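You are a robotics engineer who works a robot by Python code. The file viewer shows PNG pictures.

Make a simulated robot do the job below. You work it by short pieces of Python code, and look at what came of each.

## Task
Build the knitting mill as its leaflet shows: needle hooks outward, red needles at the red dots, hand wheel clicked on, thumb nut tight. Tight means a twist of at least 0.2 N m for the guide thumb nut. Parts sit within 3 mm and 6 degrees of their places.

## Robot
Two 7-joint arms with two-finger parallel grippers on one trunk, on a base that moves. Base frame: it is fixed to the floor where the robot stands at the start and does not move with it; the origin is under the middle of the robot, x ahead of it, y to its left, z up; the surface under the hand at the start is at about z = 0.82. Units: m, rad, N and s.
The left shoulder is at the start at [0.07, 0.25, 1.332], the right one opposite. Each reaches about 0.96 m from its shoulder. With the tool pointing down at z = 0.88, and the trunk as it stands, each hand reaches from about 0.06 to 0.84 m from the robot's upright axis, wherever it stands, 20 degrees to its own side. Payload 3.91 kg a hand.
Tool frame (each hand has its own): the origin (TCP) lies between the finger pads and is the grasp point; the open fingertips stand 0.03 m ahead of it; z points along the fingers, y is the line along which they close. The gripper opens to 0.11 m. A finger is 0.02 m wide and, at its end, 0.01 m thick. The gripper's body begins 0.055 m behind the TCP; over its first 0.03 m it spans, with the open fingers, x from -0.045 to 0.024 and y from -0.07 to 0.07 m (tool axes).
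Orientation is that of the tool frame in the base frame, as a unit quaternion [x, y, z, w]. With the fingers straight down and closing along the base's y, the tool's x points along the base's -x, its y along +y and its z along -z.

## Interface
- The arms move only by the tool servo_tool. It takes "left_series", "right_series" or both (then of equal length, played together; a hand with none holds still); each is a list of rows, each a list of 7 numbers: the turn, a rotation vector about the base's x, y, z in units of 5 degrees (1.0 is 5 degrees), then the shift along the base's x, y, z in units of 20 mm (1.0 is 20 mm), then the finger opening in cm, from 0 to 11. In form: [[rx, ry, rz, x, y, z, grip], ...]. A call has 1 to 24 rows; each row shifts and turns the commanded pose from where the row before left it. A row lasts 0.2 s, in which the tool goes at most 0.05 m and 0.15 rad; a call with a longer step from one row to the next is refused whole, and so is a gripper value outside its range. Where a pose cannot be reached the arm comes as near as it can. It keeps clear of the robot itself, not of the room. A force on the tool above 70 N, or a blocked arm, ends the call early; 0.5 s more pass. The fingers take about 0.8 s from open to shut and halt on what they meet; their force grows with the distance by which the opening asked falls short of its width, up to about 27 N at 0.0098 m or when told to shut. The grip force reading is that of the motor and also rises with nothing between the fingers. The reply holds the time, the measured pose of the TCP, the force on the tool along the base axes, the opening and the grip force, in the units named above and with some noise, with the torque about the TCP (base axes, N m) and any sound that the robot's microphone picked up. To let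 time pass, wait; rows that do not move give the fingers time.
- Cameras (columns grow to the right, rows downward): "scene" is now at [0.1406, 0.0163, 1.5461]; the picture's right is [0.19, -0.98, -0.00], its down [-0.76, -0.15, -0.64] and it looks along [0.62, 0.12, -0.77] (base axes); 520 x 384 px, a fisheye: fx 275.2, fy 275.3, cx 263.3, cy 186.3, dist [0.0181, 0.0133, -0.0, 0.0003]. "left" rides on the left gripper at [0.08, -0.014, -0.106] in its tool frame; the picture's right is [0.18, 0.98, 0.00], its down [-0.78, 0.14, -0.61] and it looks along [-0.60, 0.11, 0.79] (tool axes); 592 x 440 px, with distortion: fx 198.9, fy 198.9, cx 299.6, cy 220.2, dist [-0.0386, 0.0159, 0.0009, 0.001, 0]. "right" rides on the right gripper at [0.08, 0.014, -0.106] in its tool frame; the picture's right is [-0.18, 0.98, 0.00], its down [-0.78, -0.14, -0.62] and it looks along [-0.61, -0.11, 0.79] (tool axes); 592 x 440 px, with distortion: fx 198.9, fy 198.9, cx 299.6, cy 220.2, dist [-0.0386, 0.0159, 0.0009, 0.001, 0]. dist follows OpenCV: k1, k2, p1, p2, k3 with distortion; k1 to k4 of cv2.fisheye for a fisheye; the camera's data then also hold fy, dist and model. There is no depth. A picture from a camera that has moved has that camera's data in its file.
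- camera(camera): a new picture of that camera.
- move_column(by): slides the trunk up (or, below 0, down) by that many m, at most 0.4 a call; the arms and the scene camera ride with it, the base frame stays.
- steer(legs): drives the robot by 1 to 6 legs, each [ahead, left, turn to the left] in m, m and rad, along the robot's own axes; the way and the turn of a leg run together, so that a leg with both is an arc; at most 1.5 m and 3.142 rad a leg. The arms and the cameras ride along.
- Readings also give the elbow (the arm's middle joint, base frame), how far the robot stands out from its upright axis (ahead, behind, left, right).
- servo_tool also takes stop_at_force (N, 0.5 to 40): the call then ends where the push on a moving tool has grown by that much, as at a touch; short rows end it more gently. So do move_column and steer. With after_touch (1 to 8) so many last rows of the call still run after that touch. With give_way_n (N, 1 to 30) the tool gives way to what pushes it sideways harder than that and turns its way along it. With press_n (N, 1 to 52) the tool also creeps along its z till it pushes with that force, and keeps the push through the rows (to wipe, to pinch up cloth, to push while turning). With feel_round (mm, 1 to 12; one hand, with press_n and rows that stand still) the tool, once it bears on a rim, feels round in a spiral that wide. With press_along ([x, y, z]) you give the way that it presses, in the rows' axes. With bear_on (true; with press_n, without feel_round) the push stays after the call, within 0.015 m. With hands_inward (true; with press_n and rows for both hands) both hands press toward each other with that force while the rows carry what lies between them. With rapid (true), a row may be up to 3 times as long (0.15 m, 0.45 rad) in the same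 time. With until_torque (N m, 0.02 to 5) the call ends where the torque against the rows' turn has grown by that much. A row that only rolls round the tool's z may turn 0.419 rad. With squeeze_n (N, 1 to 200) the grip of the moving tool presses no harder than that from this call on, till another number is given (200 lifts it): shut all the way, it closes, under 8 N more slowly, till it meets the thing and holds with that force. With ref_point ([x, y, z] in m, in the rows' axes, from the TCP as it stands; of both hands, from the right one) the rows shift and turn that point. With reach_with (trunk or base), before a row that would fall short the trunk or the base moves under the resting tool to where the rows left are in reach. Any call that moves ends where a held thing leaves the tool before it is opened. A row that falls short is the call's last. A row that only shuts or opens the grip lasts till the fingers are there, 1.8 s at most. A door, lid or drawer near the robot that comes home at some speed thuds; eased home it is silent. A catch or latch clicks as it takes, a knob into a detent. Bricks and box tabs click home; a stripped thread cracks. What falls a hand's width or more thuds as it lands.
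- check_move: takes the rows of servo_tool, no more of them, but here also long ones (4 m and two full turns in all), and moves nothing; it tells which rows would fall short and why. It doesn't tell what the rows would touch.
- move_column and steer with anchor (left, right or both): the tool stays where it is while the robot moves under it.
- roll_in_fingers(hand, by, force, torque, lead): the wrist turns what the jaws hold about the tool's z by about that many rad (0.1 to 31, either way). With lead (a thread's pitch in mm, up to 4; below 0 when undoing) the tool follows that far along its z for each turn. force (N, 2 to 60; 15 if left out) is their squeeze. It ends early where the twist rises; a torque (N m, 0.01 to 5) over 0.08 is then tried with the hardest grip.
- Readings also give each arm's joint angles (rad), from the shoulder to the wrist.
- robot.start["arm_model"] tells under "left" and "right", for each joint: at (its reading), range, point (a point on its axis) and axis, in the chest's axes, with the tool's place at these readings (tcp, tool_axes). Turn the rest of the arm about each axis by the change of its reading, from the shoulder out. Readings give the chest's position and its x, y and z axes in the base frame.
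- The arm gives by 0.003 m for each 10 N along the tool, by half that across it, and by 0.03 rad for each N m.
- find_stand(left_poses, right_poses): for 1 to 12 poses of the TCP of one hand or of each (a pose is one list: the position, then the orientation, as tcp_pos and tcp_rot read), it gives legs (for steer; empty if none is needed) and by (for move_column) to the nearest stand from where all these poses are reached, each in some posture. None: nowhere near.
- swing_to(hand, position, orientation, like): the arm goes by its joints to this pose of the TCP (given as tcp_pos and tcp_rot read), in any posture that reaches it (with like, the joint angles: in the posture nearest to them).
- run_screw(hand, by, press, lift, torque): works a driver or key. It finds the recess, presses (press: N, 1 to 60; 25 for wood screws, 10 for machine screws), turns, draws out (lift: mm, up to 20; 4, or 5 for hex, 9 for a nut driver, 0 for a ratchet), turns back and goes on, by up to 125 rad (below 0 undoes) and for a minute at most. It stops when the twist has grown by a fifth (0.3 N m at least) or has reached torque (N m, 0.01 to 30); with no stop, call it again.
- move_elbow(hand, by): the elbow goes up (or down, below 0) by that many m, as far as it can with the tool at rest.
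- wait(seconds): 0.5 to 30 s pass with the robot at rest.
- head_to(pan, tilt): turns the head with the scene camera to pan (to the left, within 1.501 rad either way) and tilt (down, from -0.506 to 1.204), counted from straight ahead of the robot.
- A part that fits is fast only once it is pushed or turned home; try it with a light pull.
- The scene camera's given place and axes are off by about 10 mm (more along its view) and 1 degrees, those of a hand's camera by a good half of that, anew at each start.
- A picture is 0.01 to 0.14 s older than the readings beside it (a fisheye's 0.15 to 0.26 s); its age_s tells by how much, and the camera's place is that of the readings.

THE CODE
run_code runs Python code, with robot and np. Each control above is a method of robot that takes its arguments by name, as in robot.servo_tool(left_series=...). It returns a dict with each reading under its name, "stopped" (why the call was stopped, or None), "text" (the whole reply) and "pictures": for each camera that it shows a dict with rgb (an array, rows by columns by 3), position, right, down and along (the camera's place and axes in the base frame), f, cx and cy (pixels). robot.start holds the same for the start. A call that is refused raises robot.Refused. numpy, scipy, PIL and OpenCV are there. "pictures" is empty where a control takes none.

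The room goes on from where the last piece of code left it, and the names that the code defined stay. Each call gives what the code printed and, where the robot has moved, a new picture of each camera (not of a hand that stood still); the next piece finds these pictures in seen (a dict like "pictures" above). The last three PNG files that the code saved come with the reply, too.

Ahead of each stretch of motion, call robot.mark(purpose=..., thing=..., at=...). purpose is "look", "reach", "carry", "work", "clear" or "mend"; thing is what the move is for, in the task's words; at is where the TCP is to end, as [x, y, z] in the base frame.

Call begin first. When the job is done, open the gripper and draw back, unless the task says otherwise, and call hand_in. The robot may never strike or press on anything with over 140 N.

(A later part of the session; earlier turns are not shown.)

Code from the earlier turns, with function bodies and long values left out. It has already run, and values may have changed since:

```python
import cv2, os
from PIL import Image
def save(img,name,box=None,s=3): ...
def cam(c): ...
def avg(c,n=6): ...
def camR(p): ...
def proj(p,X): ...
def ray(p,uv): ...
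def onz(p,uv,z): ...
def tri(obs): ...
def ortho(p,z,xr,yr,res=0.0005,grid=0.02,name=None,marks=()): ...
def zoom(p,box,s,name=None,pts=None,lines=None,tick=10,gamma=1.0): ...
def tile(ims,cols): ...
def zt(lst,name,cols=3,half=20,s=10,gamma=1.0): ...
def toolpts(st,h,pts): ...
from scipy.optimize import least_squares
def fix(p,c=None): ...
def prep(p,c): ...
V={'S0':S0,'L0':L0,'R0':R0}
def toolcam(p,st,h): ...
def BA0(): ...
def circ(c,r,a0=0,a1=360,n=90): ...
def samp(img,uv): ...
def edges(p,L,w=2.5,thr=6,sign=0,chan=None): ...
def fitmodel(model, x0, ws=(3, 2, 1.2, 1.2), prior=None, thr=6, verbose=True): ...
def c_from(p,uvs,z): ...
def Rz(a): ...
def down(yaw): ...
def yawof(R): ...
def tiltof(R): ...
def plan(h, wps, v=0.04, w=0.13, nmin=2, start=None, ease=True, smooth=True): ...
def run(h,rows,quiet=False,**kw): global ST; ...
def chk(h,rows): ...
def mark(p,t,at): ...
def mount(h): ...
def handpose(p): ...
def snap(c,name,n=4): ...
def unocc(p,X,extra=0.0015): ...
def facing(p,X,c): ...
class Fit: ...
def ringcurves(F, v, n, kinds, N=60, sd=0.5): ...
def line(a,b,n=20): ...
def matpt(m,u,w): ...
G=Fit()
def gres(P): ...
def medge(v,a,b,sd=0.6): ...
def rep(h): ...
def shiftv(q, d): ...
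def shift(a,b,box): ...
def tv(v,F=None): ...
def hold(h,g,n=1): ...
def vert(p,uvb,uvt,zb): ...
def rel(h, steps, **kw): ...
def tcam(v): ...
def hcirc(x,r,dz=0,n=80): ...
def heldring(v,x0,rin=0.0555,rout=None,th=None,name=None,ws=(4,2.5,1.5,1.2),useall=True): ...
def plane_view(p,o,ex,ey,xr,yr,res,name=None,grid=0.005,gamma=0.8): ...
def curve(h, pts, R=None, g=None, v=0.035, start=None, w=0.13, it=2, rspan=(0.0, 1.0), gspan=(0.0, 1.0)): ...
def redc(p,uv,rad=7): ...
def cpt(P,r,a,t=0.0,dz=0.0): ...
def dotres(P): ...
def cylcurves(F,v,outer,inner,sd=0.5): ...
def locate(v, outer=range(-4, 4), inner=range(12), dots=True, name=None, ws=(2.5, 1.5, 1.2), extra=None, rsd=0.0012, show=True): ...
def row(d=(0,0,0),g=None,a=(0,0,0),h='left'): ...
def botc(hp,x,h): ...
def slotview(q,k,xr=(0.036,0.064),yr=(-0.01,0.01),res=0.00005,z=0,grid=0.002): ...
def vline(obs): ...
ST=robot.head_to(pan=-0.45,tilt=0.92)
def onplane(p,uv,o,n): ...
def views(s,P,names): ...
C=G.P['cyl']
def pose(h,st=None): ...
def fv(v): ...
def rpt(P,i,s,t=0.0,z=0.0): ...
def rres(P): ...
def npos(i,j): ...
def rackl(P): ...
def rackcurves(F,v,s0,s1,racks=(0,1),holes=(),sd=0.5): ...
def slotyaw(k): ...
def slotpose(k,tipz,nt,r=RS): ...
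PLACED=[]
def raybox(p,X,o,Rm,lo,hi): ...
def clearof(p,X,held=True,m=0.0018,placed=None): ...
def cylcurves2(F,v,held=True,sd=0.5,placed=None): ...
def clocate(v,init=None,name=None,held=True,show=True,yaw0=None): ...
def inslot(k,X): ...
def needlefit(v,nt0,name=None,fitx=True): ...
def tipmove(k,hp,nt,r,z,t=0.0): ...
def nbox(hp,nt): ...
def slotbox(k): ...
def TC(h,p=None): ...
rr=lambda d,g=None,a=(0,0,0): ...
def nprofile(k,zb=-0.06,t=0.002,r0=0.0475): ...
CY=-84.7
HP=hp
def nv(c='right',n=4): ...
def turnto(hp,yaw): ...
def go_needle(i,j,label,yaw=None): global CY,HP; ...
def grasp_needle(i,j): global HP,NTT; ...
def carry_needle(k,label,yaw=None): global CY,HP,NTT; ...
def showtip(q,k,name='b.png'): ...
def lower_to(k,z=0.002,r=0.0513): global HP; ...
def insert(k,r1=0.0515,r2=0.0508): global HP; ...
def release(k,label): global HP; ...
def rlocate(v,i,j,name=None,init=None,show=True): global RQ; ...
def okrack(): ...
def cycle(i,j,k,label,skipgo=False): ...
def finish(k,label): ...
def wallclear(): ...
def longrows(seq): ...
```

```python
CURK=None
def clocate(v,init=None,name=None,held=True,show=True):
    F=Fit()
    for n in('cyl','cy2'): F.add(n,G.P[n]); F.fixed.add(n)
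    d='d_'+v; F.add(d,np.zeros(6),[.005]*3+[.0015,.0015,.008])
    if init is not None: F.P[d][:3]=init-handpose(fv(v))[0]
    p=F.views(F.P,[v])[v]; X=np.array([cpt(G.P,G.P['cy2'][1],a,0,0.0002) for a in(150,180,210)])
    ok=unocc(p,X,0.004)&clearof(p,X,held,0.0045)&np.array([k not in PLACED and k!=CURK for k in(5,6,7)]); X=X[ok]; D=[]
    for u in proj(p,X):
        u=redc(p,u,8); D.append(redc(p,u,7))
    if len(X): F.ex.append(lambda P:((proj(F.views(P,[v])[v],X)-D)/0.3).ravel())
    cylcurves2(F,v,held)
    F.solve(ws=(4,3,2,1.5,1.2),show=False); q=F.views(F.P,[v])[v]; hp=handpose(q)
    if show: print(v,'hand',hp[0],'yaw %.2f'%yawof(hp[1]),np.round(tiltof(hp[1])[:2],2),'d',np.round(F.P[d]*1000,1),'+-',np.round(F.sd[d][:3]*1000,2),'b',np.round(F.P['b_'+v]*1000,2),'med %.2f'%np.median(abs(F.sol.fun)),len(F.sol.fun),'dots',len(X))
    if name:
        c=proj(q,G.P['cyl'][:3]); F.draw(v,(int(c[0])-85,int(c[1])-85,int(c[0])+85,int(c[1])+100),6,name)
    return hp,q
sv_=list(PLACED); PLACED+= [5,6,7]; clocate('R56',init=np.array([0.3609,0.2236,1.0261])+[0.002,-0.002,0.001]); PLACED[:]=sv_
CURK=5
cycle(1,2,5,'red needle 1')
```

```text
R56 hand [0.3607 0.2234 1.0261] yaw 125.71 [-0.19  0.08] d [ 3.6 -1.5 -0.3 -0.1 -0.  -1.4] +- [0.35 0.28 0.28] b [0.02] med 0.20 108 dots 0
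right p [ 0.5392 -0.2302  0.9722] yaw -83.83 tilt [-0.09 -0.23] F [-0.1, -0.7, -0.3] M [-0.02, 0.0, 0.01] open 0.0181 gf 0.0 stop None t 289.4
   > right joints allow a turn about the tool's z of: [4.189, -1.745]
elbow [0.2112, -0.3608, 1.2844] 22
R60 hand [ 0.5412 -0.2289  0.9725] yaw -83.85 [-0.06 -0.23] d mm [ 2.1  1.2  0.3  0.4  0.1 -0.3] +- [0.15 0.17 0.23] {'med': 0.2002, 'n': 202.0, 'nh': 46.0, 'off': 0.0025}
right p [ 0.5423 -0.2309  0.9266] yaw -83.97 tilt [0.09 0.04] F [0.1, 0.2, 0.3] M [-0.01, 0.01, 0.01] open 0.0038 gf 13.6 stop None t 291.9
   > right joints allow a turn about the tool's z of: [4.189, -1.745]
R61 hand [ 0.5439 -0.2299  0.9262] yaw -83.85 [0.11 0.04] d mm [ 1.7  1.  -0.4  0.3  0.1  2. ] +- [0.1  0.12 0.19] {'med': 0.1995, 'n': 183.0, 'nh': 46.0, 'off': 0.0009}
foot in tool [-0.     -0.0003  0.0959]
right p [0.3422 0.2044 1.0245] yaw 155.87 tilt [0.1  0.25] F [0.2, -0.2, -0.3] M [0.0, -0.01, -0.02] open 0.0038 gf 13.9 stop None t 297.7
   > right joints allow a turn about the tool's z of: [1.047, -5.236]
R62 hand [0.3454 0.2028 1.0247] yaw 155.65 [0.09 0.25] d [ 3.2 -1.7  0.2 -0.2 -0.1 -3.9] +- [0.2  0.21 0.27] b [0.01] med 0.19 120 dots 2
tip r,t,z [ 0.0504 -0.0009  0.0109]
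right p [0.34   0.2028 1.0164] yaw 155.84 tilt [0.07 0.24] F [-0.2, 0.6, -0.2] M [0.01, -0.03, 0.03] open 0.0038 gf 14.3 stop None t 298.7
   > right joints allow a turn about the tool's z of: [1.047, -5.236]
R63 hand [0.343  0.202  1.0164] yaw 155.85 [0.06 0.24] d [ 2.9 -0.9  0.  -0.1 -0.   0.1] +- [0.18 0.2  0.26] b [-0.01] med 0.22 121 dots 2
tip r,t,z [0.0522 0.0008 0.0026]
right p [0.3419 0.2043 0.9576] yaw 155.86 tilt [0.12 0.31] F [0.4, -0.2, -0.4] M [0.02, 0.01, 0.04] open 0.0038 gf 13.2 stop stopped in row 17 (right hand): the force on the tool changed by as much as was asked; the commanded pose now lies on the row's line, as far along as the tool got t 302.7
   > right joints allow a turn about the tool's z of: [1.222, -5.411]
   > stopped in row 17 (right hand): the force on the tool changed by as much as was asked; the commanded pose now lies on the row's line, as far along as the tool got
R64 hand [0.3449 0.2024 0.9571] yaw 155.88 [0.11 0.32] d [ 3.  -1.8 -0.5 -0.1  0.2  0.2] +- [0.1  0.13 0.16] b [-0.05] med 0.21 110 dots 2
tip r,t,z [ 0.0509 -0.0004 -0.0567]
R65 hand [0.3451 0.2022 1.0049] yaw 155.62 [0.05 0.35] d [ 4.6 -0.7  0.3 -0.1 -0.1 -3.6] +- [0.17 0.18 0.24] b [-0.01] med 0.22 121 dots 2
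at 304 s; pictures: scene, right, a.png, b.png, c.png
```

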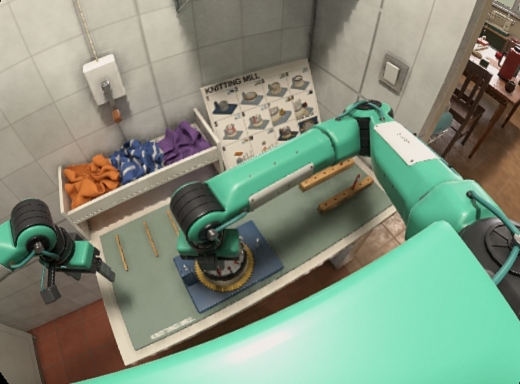

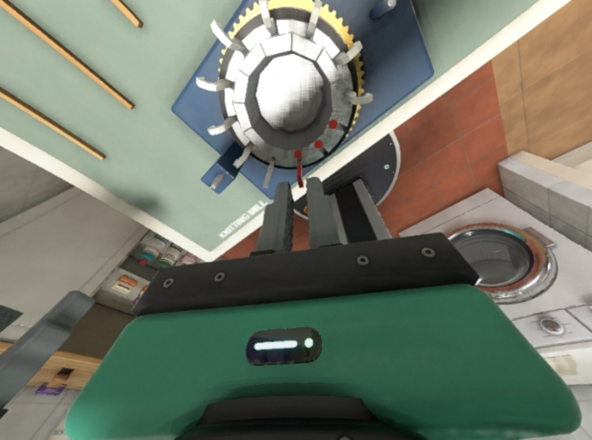

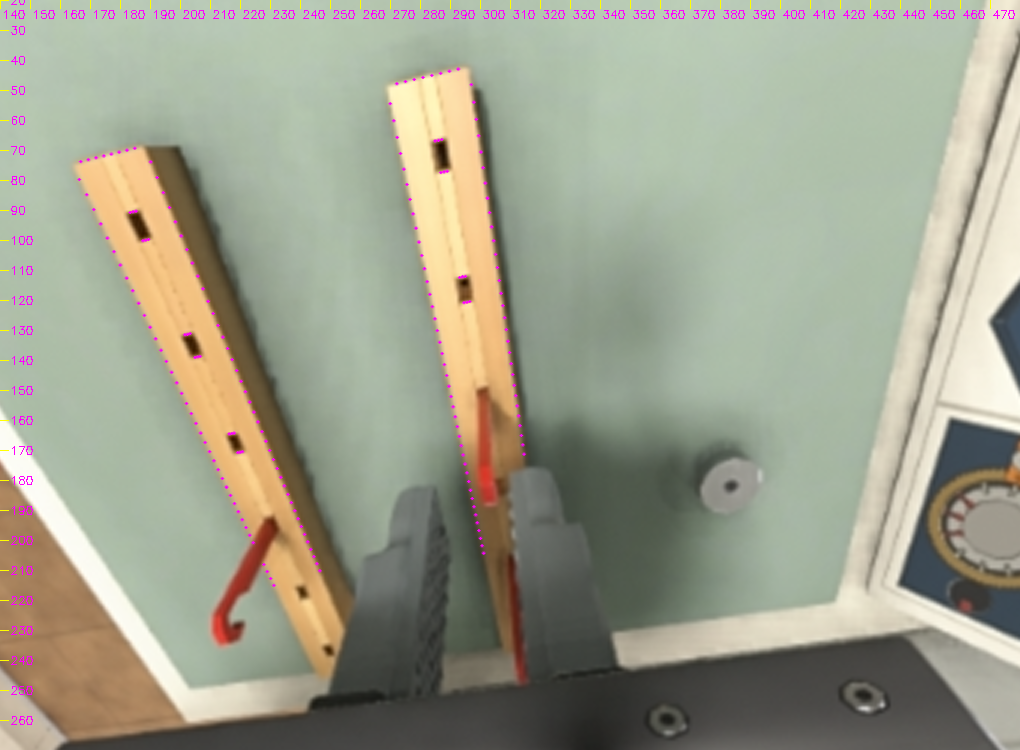

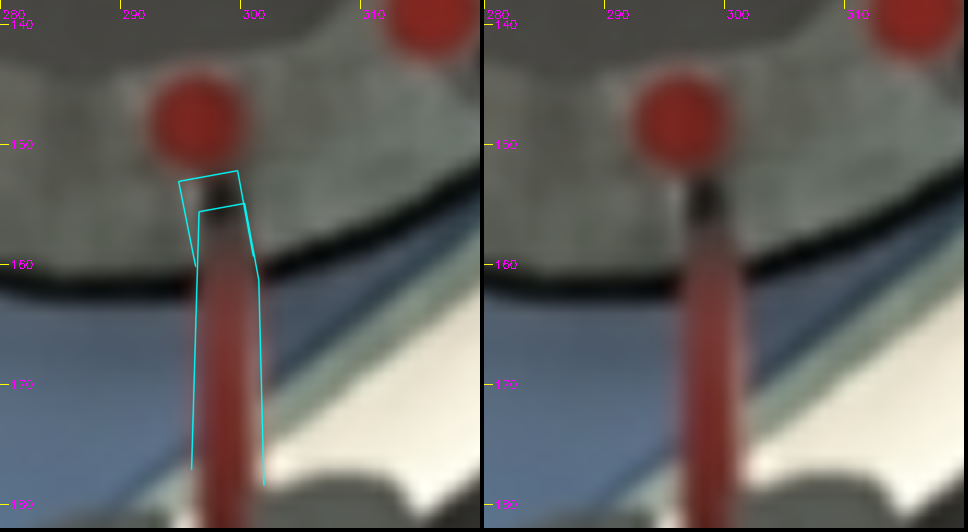

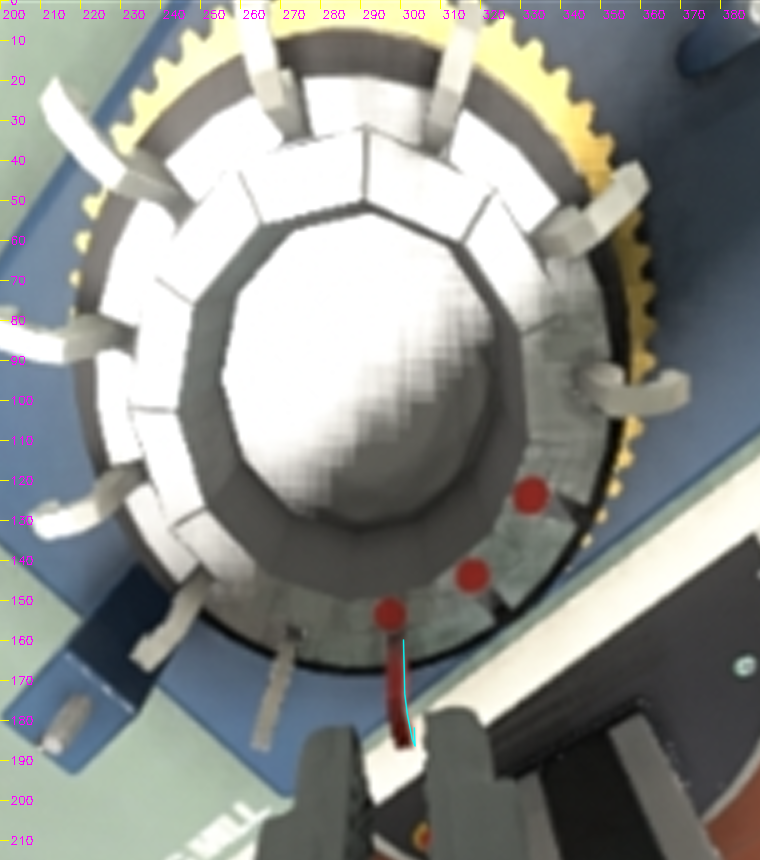

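```python
CURK=6
cycle(1,4,6,'red needle 2')
```

```text
right p [ 0.5477 -0.3034  0.9701] yaw -83.95 tilt [ 0.16 -0.32] F [-0.2, -0.2, 0.9] M [0.0, 0.01, 0.01] open 0.0174 gf 0.1 stop None t 309.2
   > right joints allow a turn about the tool's z of: [4.363, -1.571]
elbow [0.2032, -0.3643, 1.2923] 20
R66 hand [ 0.5488 -0.3031  0.9705] yaw -83.89 [ 0.17 -0.31] d mm [1.1 0.3 0.4 0.2 0.1 0.9] +- [0.15 0.18 0.24] {'med': 0.1931, 'n': 185.0, 'nh': 27.0, 'off': 0.0034}
right p [ 0.5514 -0.3068  0.9272] yaw -83.90 tilt [ 0.01 -0.07] F [-1.7, -0.1, 1.0] M [0.03, 0.05, 0.03] open 0.0038 gf 14.0 stop None t 311.8
   > right joints allow a turn about the tool's z of: [4.363, -1.396]
R67 hand [ 0.5518 -0.3057  0.9276] yaw -83.92 [ 0.05 -0.06] d mm [ 0.4  1.1  0.4  0.6  0.2 -0.3] +- [0.11 0.14 0.2 ] {'med': 0.1997, 'n': 170.0, 'nh': 27.0, 'off': 0.0009}
foot in tool [ 0.0006 -0.0006  0.0973]
right p [0.3373 0.1743 1.026 ] yaw -174.27 tilt [0.09 0.03] F [0.7, -0.5, 0.9] M [0.0, -0.03, 0.01] open 0.0038 gf 13.6 stop None t 317.2
   > right joints allow a turn about the tool's z of: [1.396, -4.712]
R68 hand [0.3407 0.1737 1.0259] yaw -174.40 [0.08 0.02] d [ 3.4 -0.5 -0.  -0.1 -0.2 -2.4] +- [0.19 0.27 0.28] b [-0.01] med 0.20 112 dots 1
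tip r,t,z [0.0498 0.0023 0.0108]
right p [0.3359 0.1765 1.0165] yaw -174.42 tilt [0.01 0.06] F [-0.2, -0.1, -0.5] M [0.01, 0.01, 0.0] open 0.0038 gf 13.3 stop None t 318.3
   > right joints allow a turn about the tool's z of: [1.396, -4.712]
R69 hand [0.3393 0.1763 1.0166] yaw -174.49 [0.01 0.06] d [ 3.4 -0.3  0.1 -0.  -0.1 -1.1] +- [0.17 0.25 0.26] b [0.03] med 0.21 114 dots 1
tip r,t,z [ 0.0511 -0.0002  0.0014]
right p [0.3354 0.176  0.9574] yaw -174.42 tilt [ 0.01 -0.01] F [-0.5, -0.7, -0.5] M [0.01, 0.01, 0.0] open 0.0038 gf 13.9 stop stopped in row 17 (right hand): the force on the tool changed by as much as was asked; the commanded pose now lies on the row's line, as far along as the tool got t 322.4
   > right joints allow a turn about the tool's z of: [1.745, -5.061]
   > stopped in row 17 (right hand): the force on the tool changed by as much as was asked; the commanded pose now lies on the row's line, as far along as the tool got
R70 hand [0.3385 0.1757 0.9583] yaw -174.37 [ 0.01 -0.01] d [ 3.1 -0.3  0.9  0.  -0.1  1. ] +- [0.09 0.19 0.17] b [-0.05] med 0.26 103 dots 1
tip r,t,z [ 0.0518  0.0002 -0.0568]
R71 hand [0.3393 0.176  1.0064] yaw -174.52 [0.09 0.1 ] d [ 4.  -0.8  1.  -0.  -0.1 -0.8] +- [0.16 0.22 0.24] b [0.02] med 0.20 115 dots 1
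at 324 s; pictures: scene, right, a.png, b.png, c.png
```

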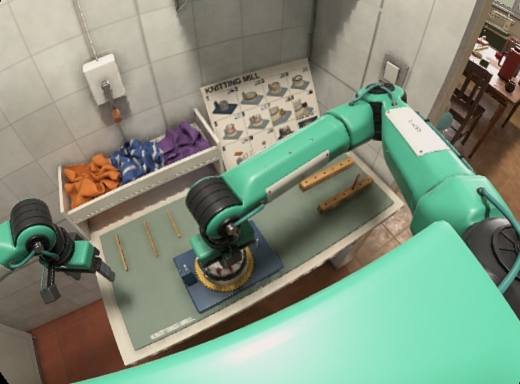

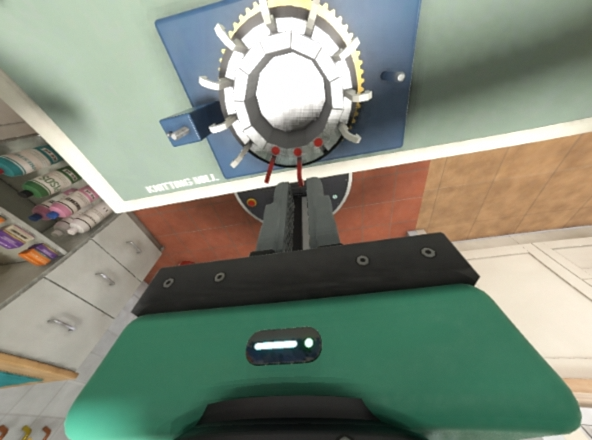

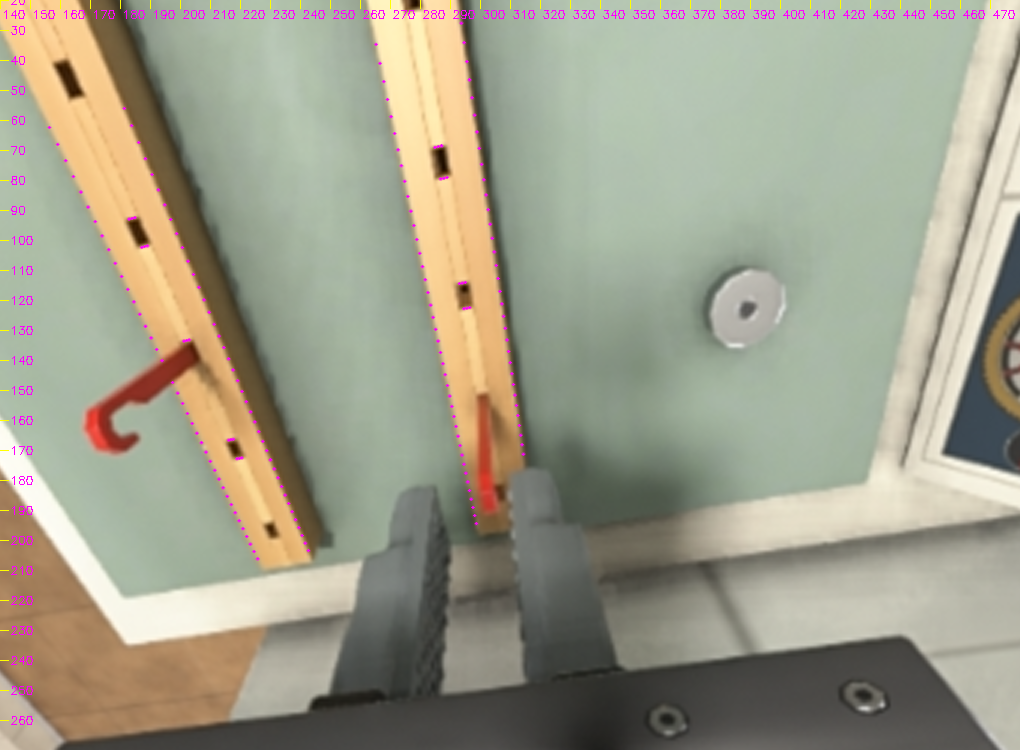

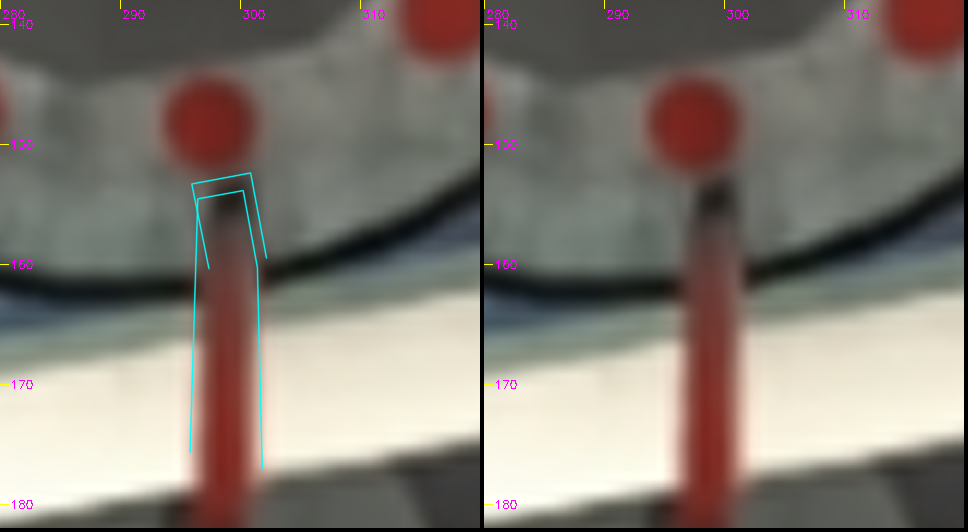

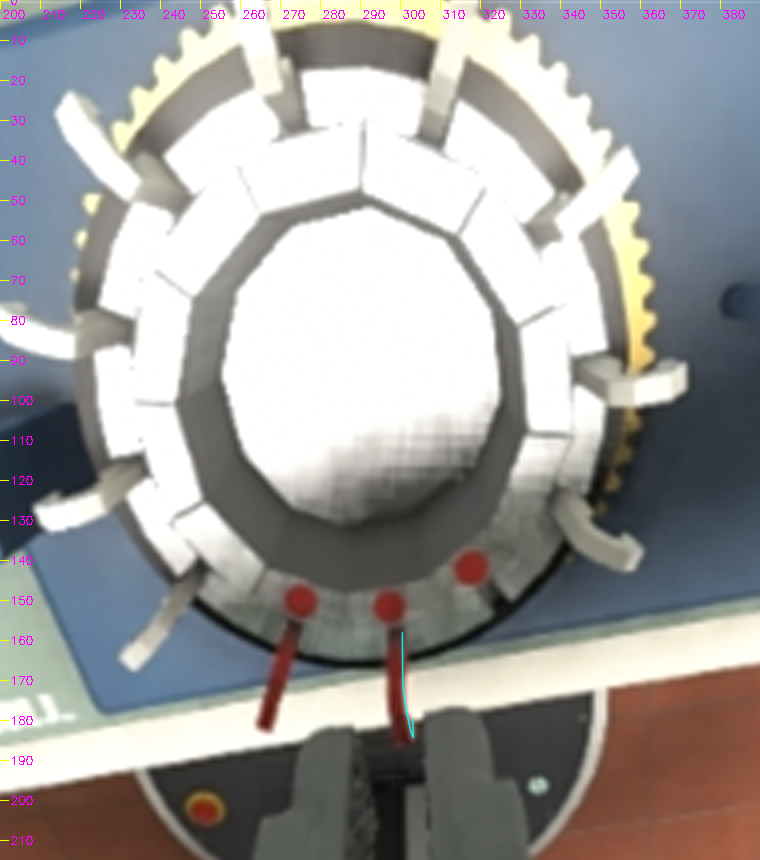

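```python
def dotc(p,X):
    u=proj(p,X)
    for it in range(2):
        Y,Xg=np.mgrid[int(u[1])-12:int(u[1])+13,int(u[0])-12:int(u[0])+13]; I=p['rgb'][Y,Xg].astype(float)
        P3=onz(p,np.stack([Xg.ravel(),Y.ravel()],-1),X[2]); c=onz(p,u,X[2]); m=(np.linalg.norm(P3-c,axis=1)<0.005).reshape(Y.shape)
        w=(I[...,0]-I[...,1])*m; w=np.clip((w/w.max()-0.25)/0.5,0,1); u=np.array([(w*Xg).sum(),(w*Y).sum()])/w.sum()
    return u
def clocate(v,init=None,name=None,held=True,show=True,heldmask=None):
    F=Fit()
    for n in('cyl','cy2'): F.add(n,G.P[n]); F.fixed.add(n)
    d='d_'+v; F.add(d,np.zeros(6),[.005]*3+[.0015,.0015,.008])
    if init is not None: F.P[d][:3]=init-handpose(fv(v))[0]
    cylcurves2(F,v,held)
    if heldmask:
        for c in F.cv: c['m']=(lambda m0:lambda p,X,P:m0(p,X,P)&heldmask(p,X))(c['m'])
    F.solve(ws=(4,3,2),show=False)
    p=F.views(F.P,[v])[v]; X=np.array([cpt(G.P,G.P['cy2'][1],a,0,0.0002) for a in(150,180,210)]); uv=proj(p,X)
    ok=unocc(p,X,0.004)&clearof(p,X,held,0.003)&(uv.min(1)>13)&(uv[:,0]<578)
    if heldmask: ok&=heldmask(p,X)
    X=X[ok]; D=[dotc(p,x) for x in X]
    if len(X): F.ex.append(lambda P:((proj(F.views(P,[v])[v],X)-D)/0.3).ravel())
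    F.solve(ws=(1.5,1.2),show=False); q=F.views(F.P,[v])[v]; hp=handpose(q)
    if show: print(v,'hand',hp[0],'yaw %.2f'%yawof(hp[1]),np.round(tiltof(hp[1])[:2],2),'d',np.round(F.P[d]*1000,1),'+-',np.round(F.sd[d][:3]*1000,2),'b',np.round(F.P['b_'+v]*1000,2),'med %.2f'%np.median(abs(F.sol.fun)),len(F.sol.fun),'dots',len(X))
    if name:
        c=proj(q,G.P['cyl'][:3]); F.draw(v,(int(c[0])-85,int(c[1])-85,int(c[0])+85,int(c[1])+100),6,name)
    return hp,q
clocate('R69',init=np.array([0.3393,0.1763,1.0166])+[0.002,-0.002,0])
HP,q=clocate('R71',init=HP[0],held=False)
def okrack(): return RQ['med']<0.4 and RQ['n']>50 and RQ['nh']>=5 and RQ['off']<0.005
cycle(0,3,7,'red needle 3')
```

```text
R69 hand [0.3392 0.1762 1.0166] yaw -174.40 [0.01 0.06] d [ 3.4 -0.4  0.1 -0.  -0.1  0.5] +- [0.17 0.22 0.25] b [0.03] med 0.22 118 dots 3
R71 hand [0.3393 0.176  1.0065] yaw -174.48 [0.09 0.1 ] d [ 4.  -0.9  1.  -0.  -0.1 -0.1] +- [0.16 0.2  0.23] b [0.02] med 0.23 119 dots 3
right p [ 0.4448 -0.2772  0.9688] yaw -84.00 tilt [ 0.13 -0.3 ] F [-0.7, 0.0, 0.3] M [-0.03, 0.01, -0.01] open 0.0178 gf 0.0 stop None t 328.8
   > right joints allow a turn about the tool's z of: [4.189, -1.745]
elbow [0.1267, -0.3899, 1.3164] 16
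R72 hand [ 0.4469 -0.2762  0.9693] yaw -84.05 [ 0.14 -0.28] d mm [ 2.   1.1  0.5  0.2  0.3 -1. ] +- [0.16 0.17 0.21] {'med': 0.2095, 'n': 197.0, 'nh': 30.0, 'off': 0.0033}
right p [ 0.4457 -0.278   0.9284] yaw -84.08 tilt [0.24 0.03] F [0.6, -0.2, 2.3] M [0.0, -0.01, -0.01] open 0.0039 gf 16.2 stop None t 330.8
   > right joints allow a turn about the tool's z of: [4.189, -1.745]
R73 hand [ 0.4478 -0.2772  0.9283] yaw -84.04 [0.29 0.07] d mm [ 2.1  0.8 -0.1  0.8  0.6  0.7] +- [0.13 0.14 0.19] {'med': 0.2048, 'n': 175.0, 'nh': 30.0, 'off': 0.0014}
foot in tool [-0.0009  0.0003  0.098 ]
right p [0.348  0.1505 1.0254] yaw -144.46 tilt [-0.35  0.33] F [0.3, -0.1, 1.3] M [0.01, 0.01, 0.01] open 0.0039 gf 16.0 stop None t 336.0
   > right joints allow a turn about the tool's z of: [1.92, -4.189]
R74 hand [0.3518 0.1504 1.0261] yaw -144.39 [-0.35  0.32] d [ 3.7 -0.1  0.7 -0.  -0.1  1.2] +- [0.22 0.23 0.28] b [0.05] med 0.20 111 dots 3
tip r,t,z [0.0513 0.0023 0.0103]
right p [0.3473 0.1531 1.017 ] yaw -144.35 tilt [-0.24  0.15] F [-0.2, 0.2, 0.4] M [0.01, 0.0, -0.01] open 0.0039 gf 15.7 stop None t 336.9
   > right joints allow a turn about the tool's z of: [2.094, -4.189]
R75 hand [0.3505 0.1524 1.0183] yaw -144.33 [-0.24  0.15] d [ 3.1 -0.8  1.4  0.  -0.1  0.4] +- [0.21 0.21 0.26] b [-0.02] med 0.21 112 dots 3
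tip r,t,z [ 0.0509 -0.      0.0025]
right p [0.3476 0.1532 0.9592] yaw -144.43 tilt [-0.28  0.24] F [1.2, -1.0, 0.2] M [-0.03, -0.04, 0.0] open 0.0039 gf 16.1 stop stopped in row 17 (right hand): the force on the tool changed by as much as was asked; the commanded pose now lies on the row's line, as far along as the tool got t 341.1
   > right joints allow a turn about the tool's z of: [2.443, -4.363]
   > stopped in row 17 (right hand): the force on the tool changed by as much as was asked; the commanded pose now lies on the row's line, as far along as the tool got
R76 hand [0.3505 0.1527 0.9591] yaw -144.35 [-0.28  0.24] d [ 2.9 -0.4 -0.1  0.1  0.   1.4] +- [0.14 0.15 0.16] b [-0.1] med 0.21 103 dots 2
tip r,t,z [ 0.0508 -0.0003 -0.0567]
R77 hand [0.3498 0.1525 1.0068] yaw -144.41 [-0.31  0.13] d [ 2.7 -0.9 -0.2  0.1 -0.1  1.4] +- [0.19 0.2  0.23] b [0.03] med 0.20 112 dots 3
at 343 s; pictures: scene, right, a.png, b.png, c.png
```

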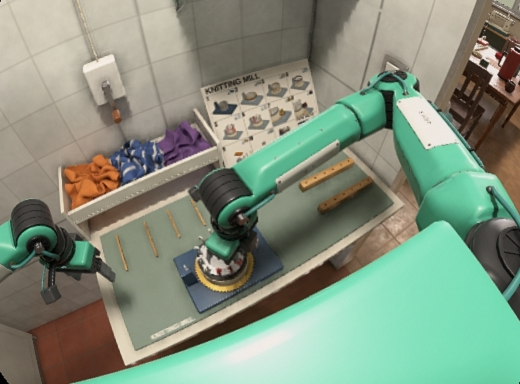

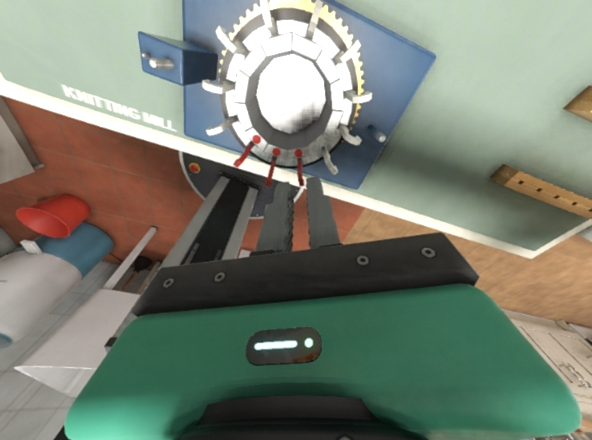

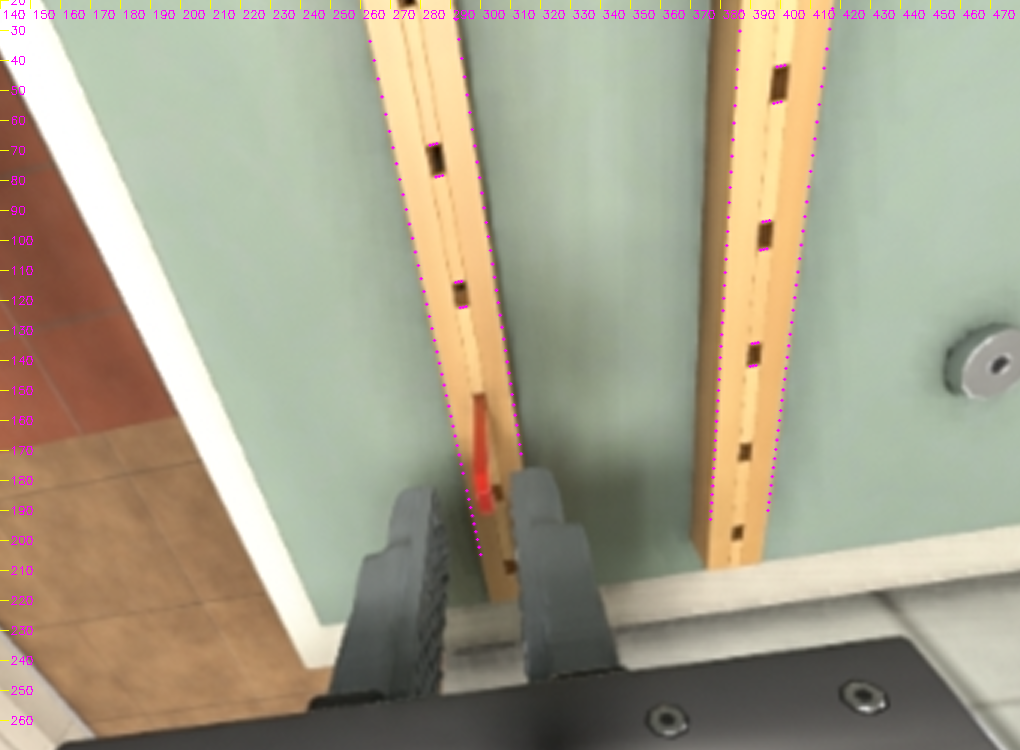

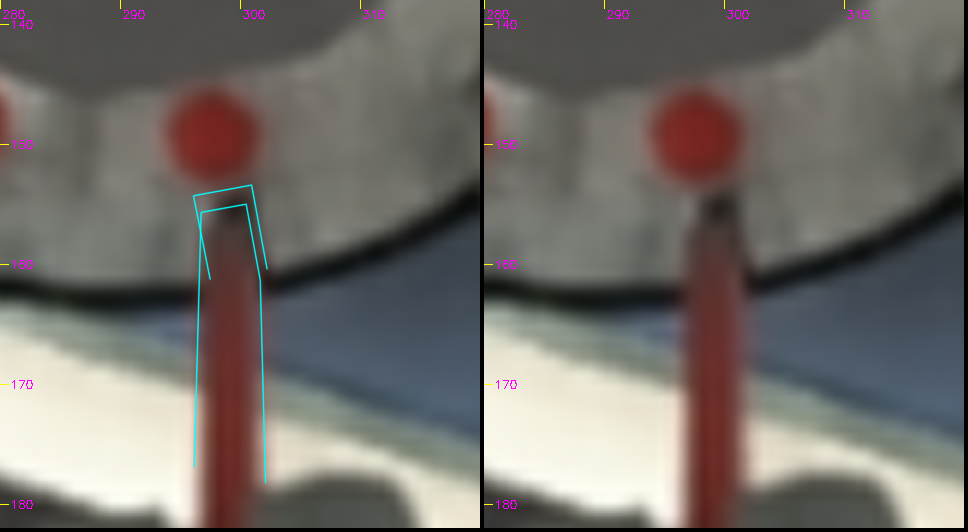

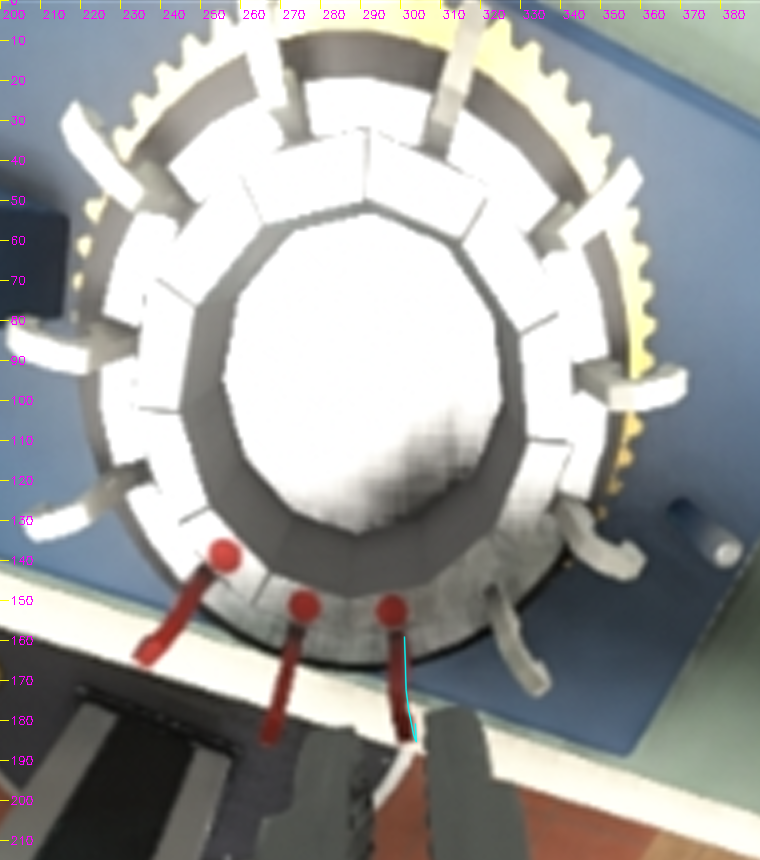

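```python
Q={}
allp=list(PLACED)
for v,init,npl in [('R11',(0.3962,0.1321,1.0061),1),('R23',(0.4371,0.1599,1.0059),3),('R29',(0.4418,0.1865,1.0063),4),('R35',(0.3698,0.1359,1.0051),5),('R41',(0.4314,0.2116,1.0058),6),('R47',(0.411,0.2289,1.0059),7),('R65',(0.3451,0.2022,1.0049),10),('R71',(0.3393,0.176,1.0065),11),('R77',(0.3498,0.1525,1.0068),12),('R10',(0.3962,0.1316,0.9584),0),('R40',(0.4317,0.2107,0.9572),5),('R76',(0.3505,0.1527,0.9591),11),('R70',(0.3385,0.1757,0.9583),10),('R34',(0.3695,0.1351,0.9568),4),('R28',(0.4416,0.1866,0.9579),3)]:
    PLACED[:]=allp[:npl]; Q[v]=clocate(v,init=np.array(init),held=init[2]<0.98,show=False)[1]
PLACED[:]=[]
for v in('L11','L17','L22','L16','L21','L20'): Q[v]=locate(v,dots=True,outer=[],inner=range(-4,5),show=False)[1]
PLACED[:]=allp
pt=cpt(G.P,0.1035,270); pt[2]=0.892; pb=pt.copy(); pb[2]=0.8445
vs=['L11','L16','L21','R23','R29','R41','R71','R77','R70','R76','R28','R40']
ims=[]
for v in vs:
    c=proj(Q[v],(pt+pb)/2); im=zoom(Q[v],(int(c[0])-25,int(c[1])-20,int(c[0])+25,int(c[1])+20),7.5,lines=[circ(pt,0.003,n=30),circ(pb,0.003,n=30)]); cv2.putText(im,v,(300,290),0,0.6,(255,255,0),1); ims.append(im)
Image.fromarray(tile(ims,4)).save('a.png')
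pp=G.P['pinion']; ims=[]
for v,q in [('R10',Q['R10']),('R34',Q['R34']),('R47',Q['R47']),('L18',fix(V['L18'])),('L19',fix(V['L19'])),('R11',Q['R11'])]:
    c=proj(q,pp-[0,0,0.017]); im=zoom(q,(int(c[0])-45,int(c[1])-40,int(c[0])+45,int(c[1])+40),5.5); cv2.putText(im,v,(400,420),0,0.6,(255,255,0),1); ims.append(im)
Image.fromarray(tile(ims,3)).save('b.png')
pp=np.array([0.618,0.02,0.845]); ims=[]
for v,q in [('R10',Q['R10']),('R34',Q['R34']),('R47',Q['R47']),('L18',fix(V['L18'])),('R40',Q['R40']),('R35',Q['R35'])]:
    c=proj(q,pp); im=zoom(q,(int(c[0])-50,int(c[1])-42,int(c[0])+50,int(c[1])+42),5,gamma=0.7); cv2.putText(im,v,(400,400),0,0.6,(255,255,0),1); ims.append(im)
Image.fromarray(tile(ims,3)).save('c.png')
```

```text
at 343 s; pictures: a.png, b.png, c.png
```

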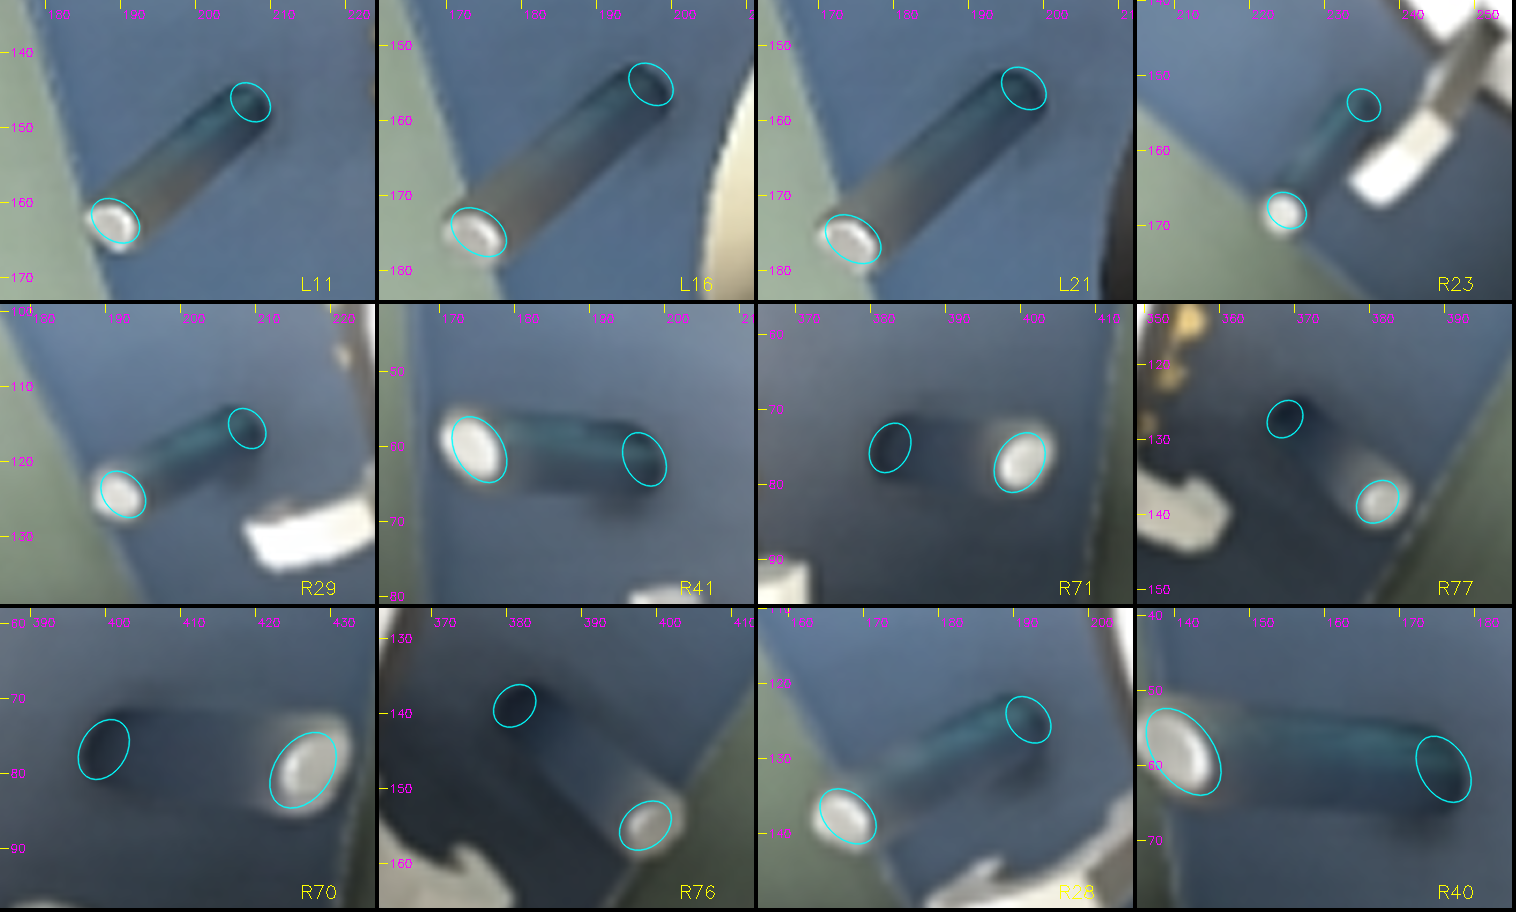

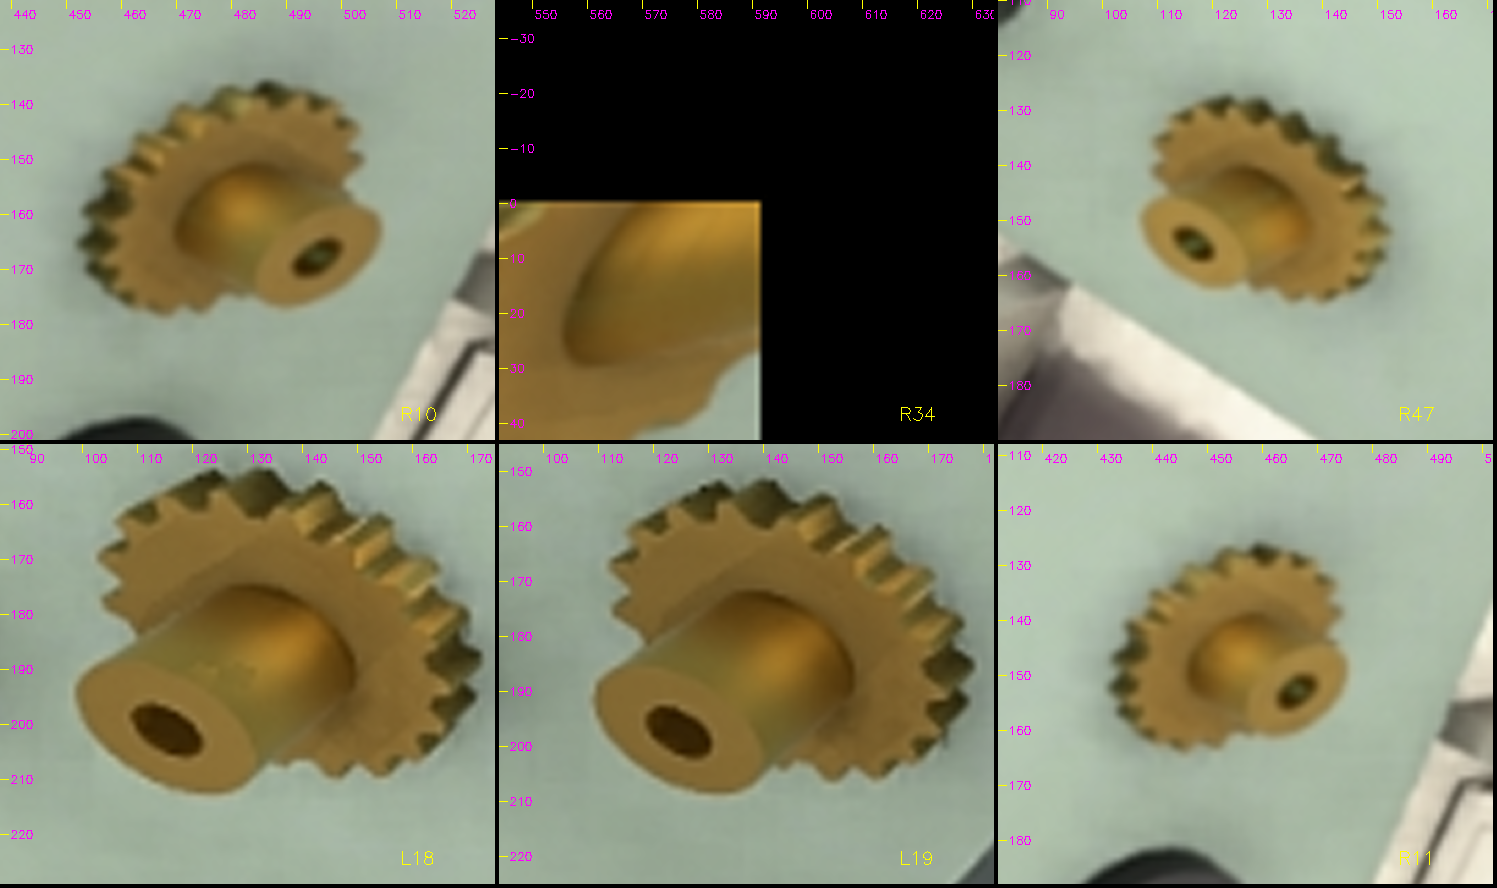

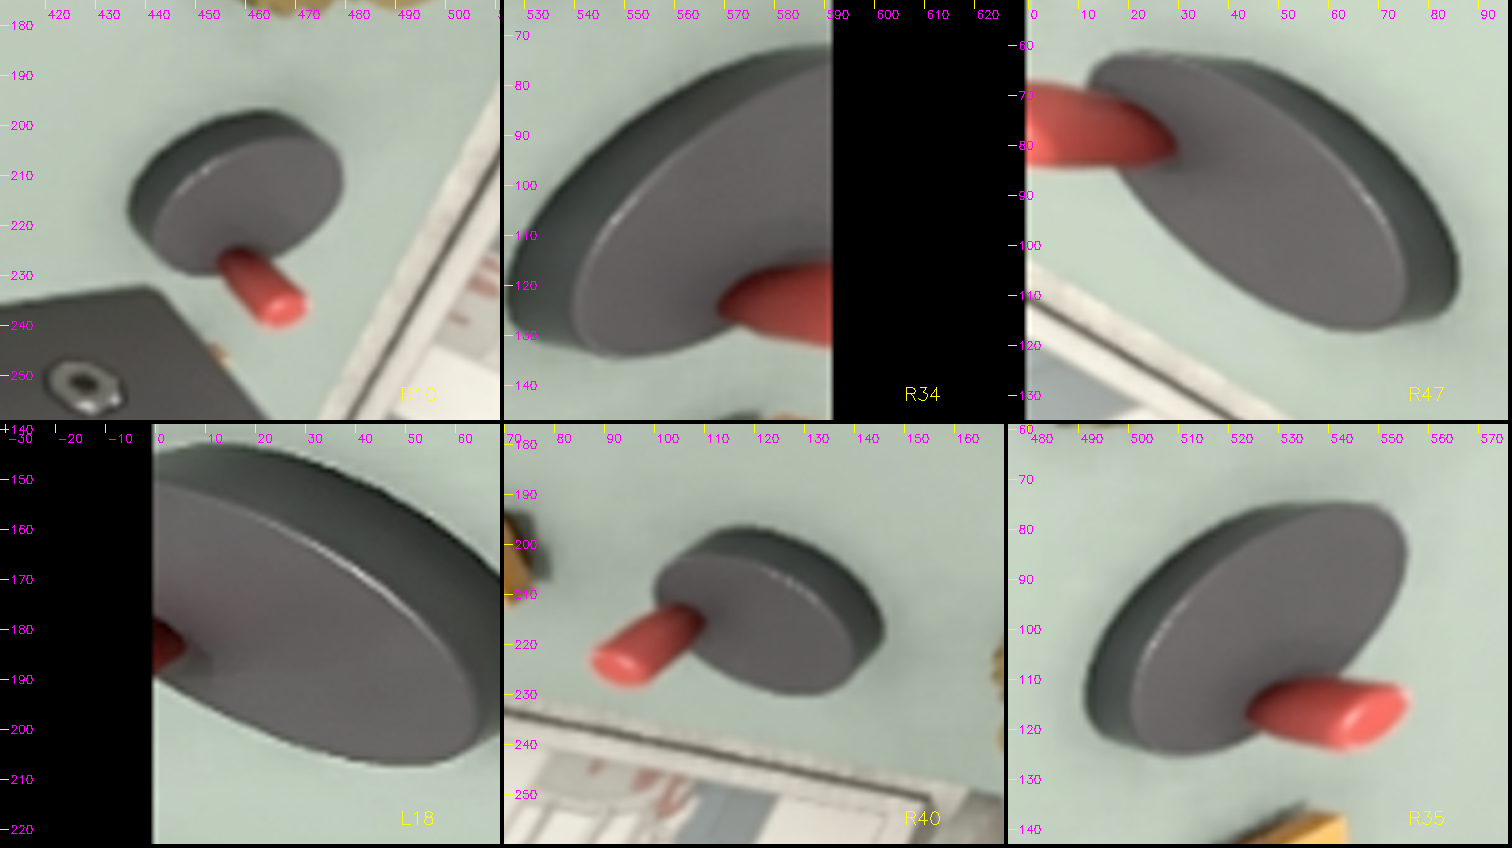

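```python
def brightc(p,X,r=0.0034):
    u=proj(p,X); Y,Xg=np.mgrid[int(u[1])-10:int(u[1])+11,int(u[0])-10:int(u[0])+11]; I=p['rgb'][Y,Xg].astype(float).min(2)
    for it in range(3):
        P3=onz(p,np.stack([Xg.ravel(),Y.ravel()],-1),X[2]); m=(np.linalg.norm(P3-onz(p,u,X[2]),axis=1)<r*1.25).reshape(Y.shape)
        hi=np.percentile(I[m],85); lo=np.percentile(I[m],8); w=np.clip(((I-lo)/(hi-lo)-0.45)/0.3,0,1)*m; u=np.array([(w*Xg).sum(),(w*Y).sum()])/w.sum()
    return u
ob=[(Q[v],brightc(Q[v],pt)) for v in ['L11','L16','L21','R23','R29','R41','R71','R77','R70','R76','R28','R40','R65']]
PIN,res=tri(ob); print('pin',PIN,inslot(9,PIN),np.array(res).T)
def fitq(model,x0,ws=(2.5,1.5,1.2),thr=6,prior=None):
    x=np.array(x0,float)
    for w in ws:
        M=model(x); E=[edges(m[0],m[1],w,thr) for m in M]; OK=[e[2]&unocc(m[0],m[1])&(m[2] if len(m)>2 else True) for m,e in zip(M,E)]
        def f(y):
            r=[((proj(m[0],m[1])-e[0])*e[1]).sum(1)[ok] for m,e,ok in zip(model(y),E,OK)]
            if prior is not None: r.append(np.array(prior(y),float))
            return np.concatenate(r)
        s=least_squares(f,x,loss='soft_l1',f_scale=0.3,x_scale=0.001); x=s.x
    print(x,'med',round(float(np.median(abs(s.fun))),2),'n',len(s.fun)); return x
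QP=[Q['R10'],Q['R11'],Q['R47'],Q['R40'],Q['R41'],fv('L0'),fv('L1'),fv('R2')]
PN=fitq(lambda x:[(q,circ(x[:3],r,n=24)) for q in QP for r in x[3:5]],[0.6113,0.1033,0.8605,0.0045,0.012])
QW=[Q['R10'],Q['R11'],Q['R47'],Q['R40'],Q['R41'],Q['R35'],fv('L0'),fv('R2')]
def wm(x):
    o=[]
    for q in QW:
        a=circ(x[:3],x[3],n=40); b=a-[0,0,x[4]]; fa=facing(q,a,x); o+=[(q,a,fa<-0.1),(q,b,fa>0.15)]
    return o
WH=fitq(wm,[0.6185,0.021,0.839,0.026,0.013],ws=(4,2.5,1.5,1.2))
KN=tri([(Q['R10'],(468,236.5)),(Q['R40'],(92,224)),(Q['R35'],(549,118)),(fv('L0'),(207.7,125.7)),(fv('R2'),(310,216.5))]); print('knob',KN,np.degrees(np.arctan2(*(KN[0]-WH[:3])[1::-1])),np.linalg.norm((KN[0]-WH[:3])[:2]))
def polar(q,c,rr_,a0,a1,res=0.0001,name=None):
    r=np.arange(rr_[1],rr_[0],-res); rm=np.mean(rr_); a=np.arange(np.radians(a0),np.radians(a1),res/rm); A,Rr=np.meshgrid(a,r)
    X=np.stack([c[0]+Rr*np.cos(A),c[1]+Rr*np.sin(A),np.full_like(A,c[2])],-1); uv=proj(q,X).astype(np.float32); im=cv2.remap(q['rgb'],uv[...,0],uv[...,1],cv2.INTER_CUBIC)
    st=10 if a1-a0>120 else 2
    for d in np.arange(np.ceil(a0/st)*st,a1,st):
        x=int(np.radians(d-a0)*rm/res); cv2.line(im,(x,im.shape[0]-8),(x,im.shape[0]),(255,0,255),1)
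        if int(d)%(3*st)==0: cv2.putText(im,'%d'%d,(x-8,im.shape[0]-10),0,0.4,(255,0,255),1)
    for rv in np.arange(np.ceil(rr_[0]/.002)*.002,rr_[1],.002): y=int((rr_[1]-rv)/res); cv2.line(im,(0,y),(8,y),(255,0,255),1); cv2.putText(im,'%d'%round(rv*1000),(10,y+4),0,0.35,(255,0,255),1)
    return im
Image.fromarray(tile([polar(q,np.r_[PN[:2],0.8355],(0.017,0.030),-90,270) for q in [fv('L0'),Q['R10'],Q['R47'],Q['R11']]],1)).save('a.png')
Image.fromarray(tile([polar(Q[v],np.r_[C[:2],0.8547],(0.070,0.084),225,330) for v in ['R71','R65','R70','R41','R29']],1)).save('b.png')
```

```text
pin [0.4013 0.0785 0.8934] [ 0.1036  0.0001 -0.0244] [[-0.1  0.1 -0.   0.3  0.3  0.3  0.1 -0.2 -0.3 -0.5 -0.   0.1  0.1]
 [-0.1 -0.4 -0.  -0.   0.1  0.4  0.3  0.5  0.4  0.8  0.2  0.5 -2.4]]
[0.6112 0.1023 0.8612 0.004  0.0109] med 0.19 n 368
[0.619  0.0179 0.842  0.0255 0.014 ] med 0.19 n 254
knob (array([0.6185, 0.0026, 0.8675]), [array([-0.9,  0.5]), array([1.5, 0.9]), array([-3.5,  0.6]), array([-0.7, -0.1]), array([0.3, 0.9])]) -91.88067939073899 0.015323653890635091
at 343 s; pictures: a.png, b.png
```

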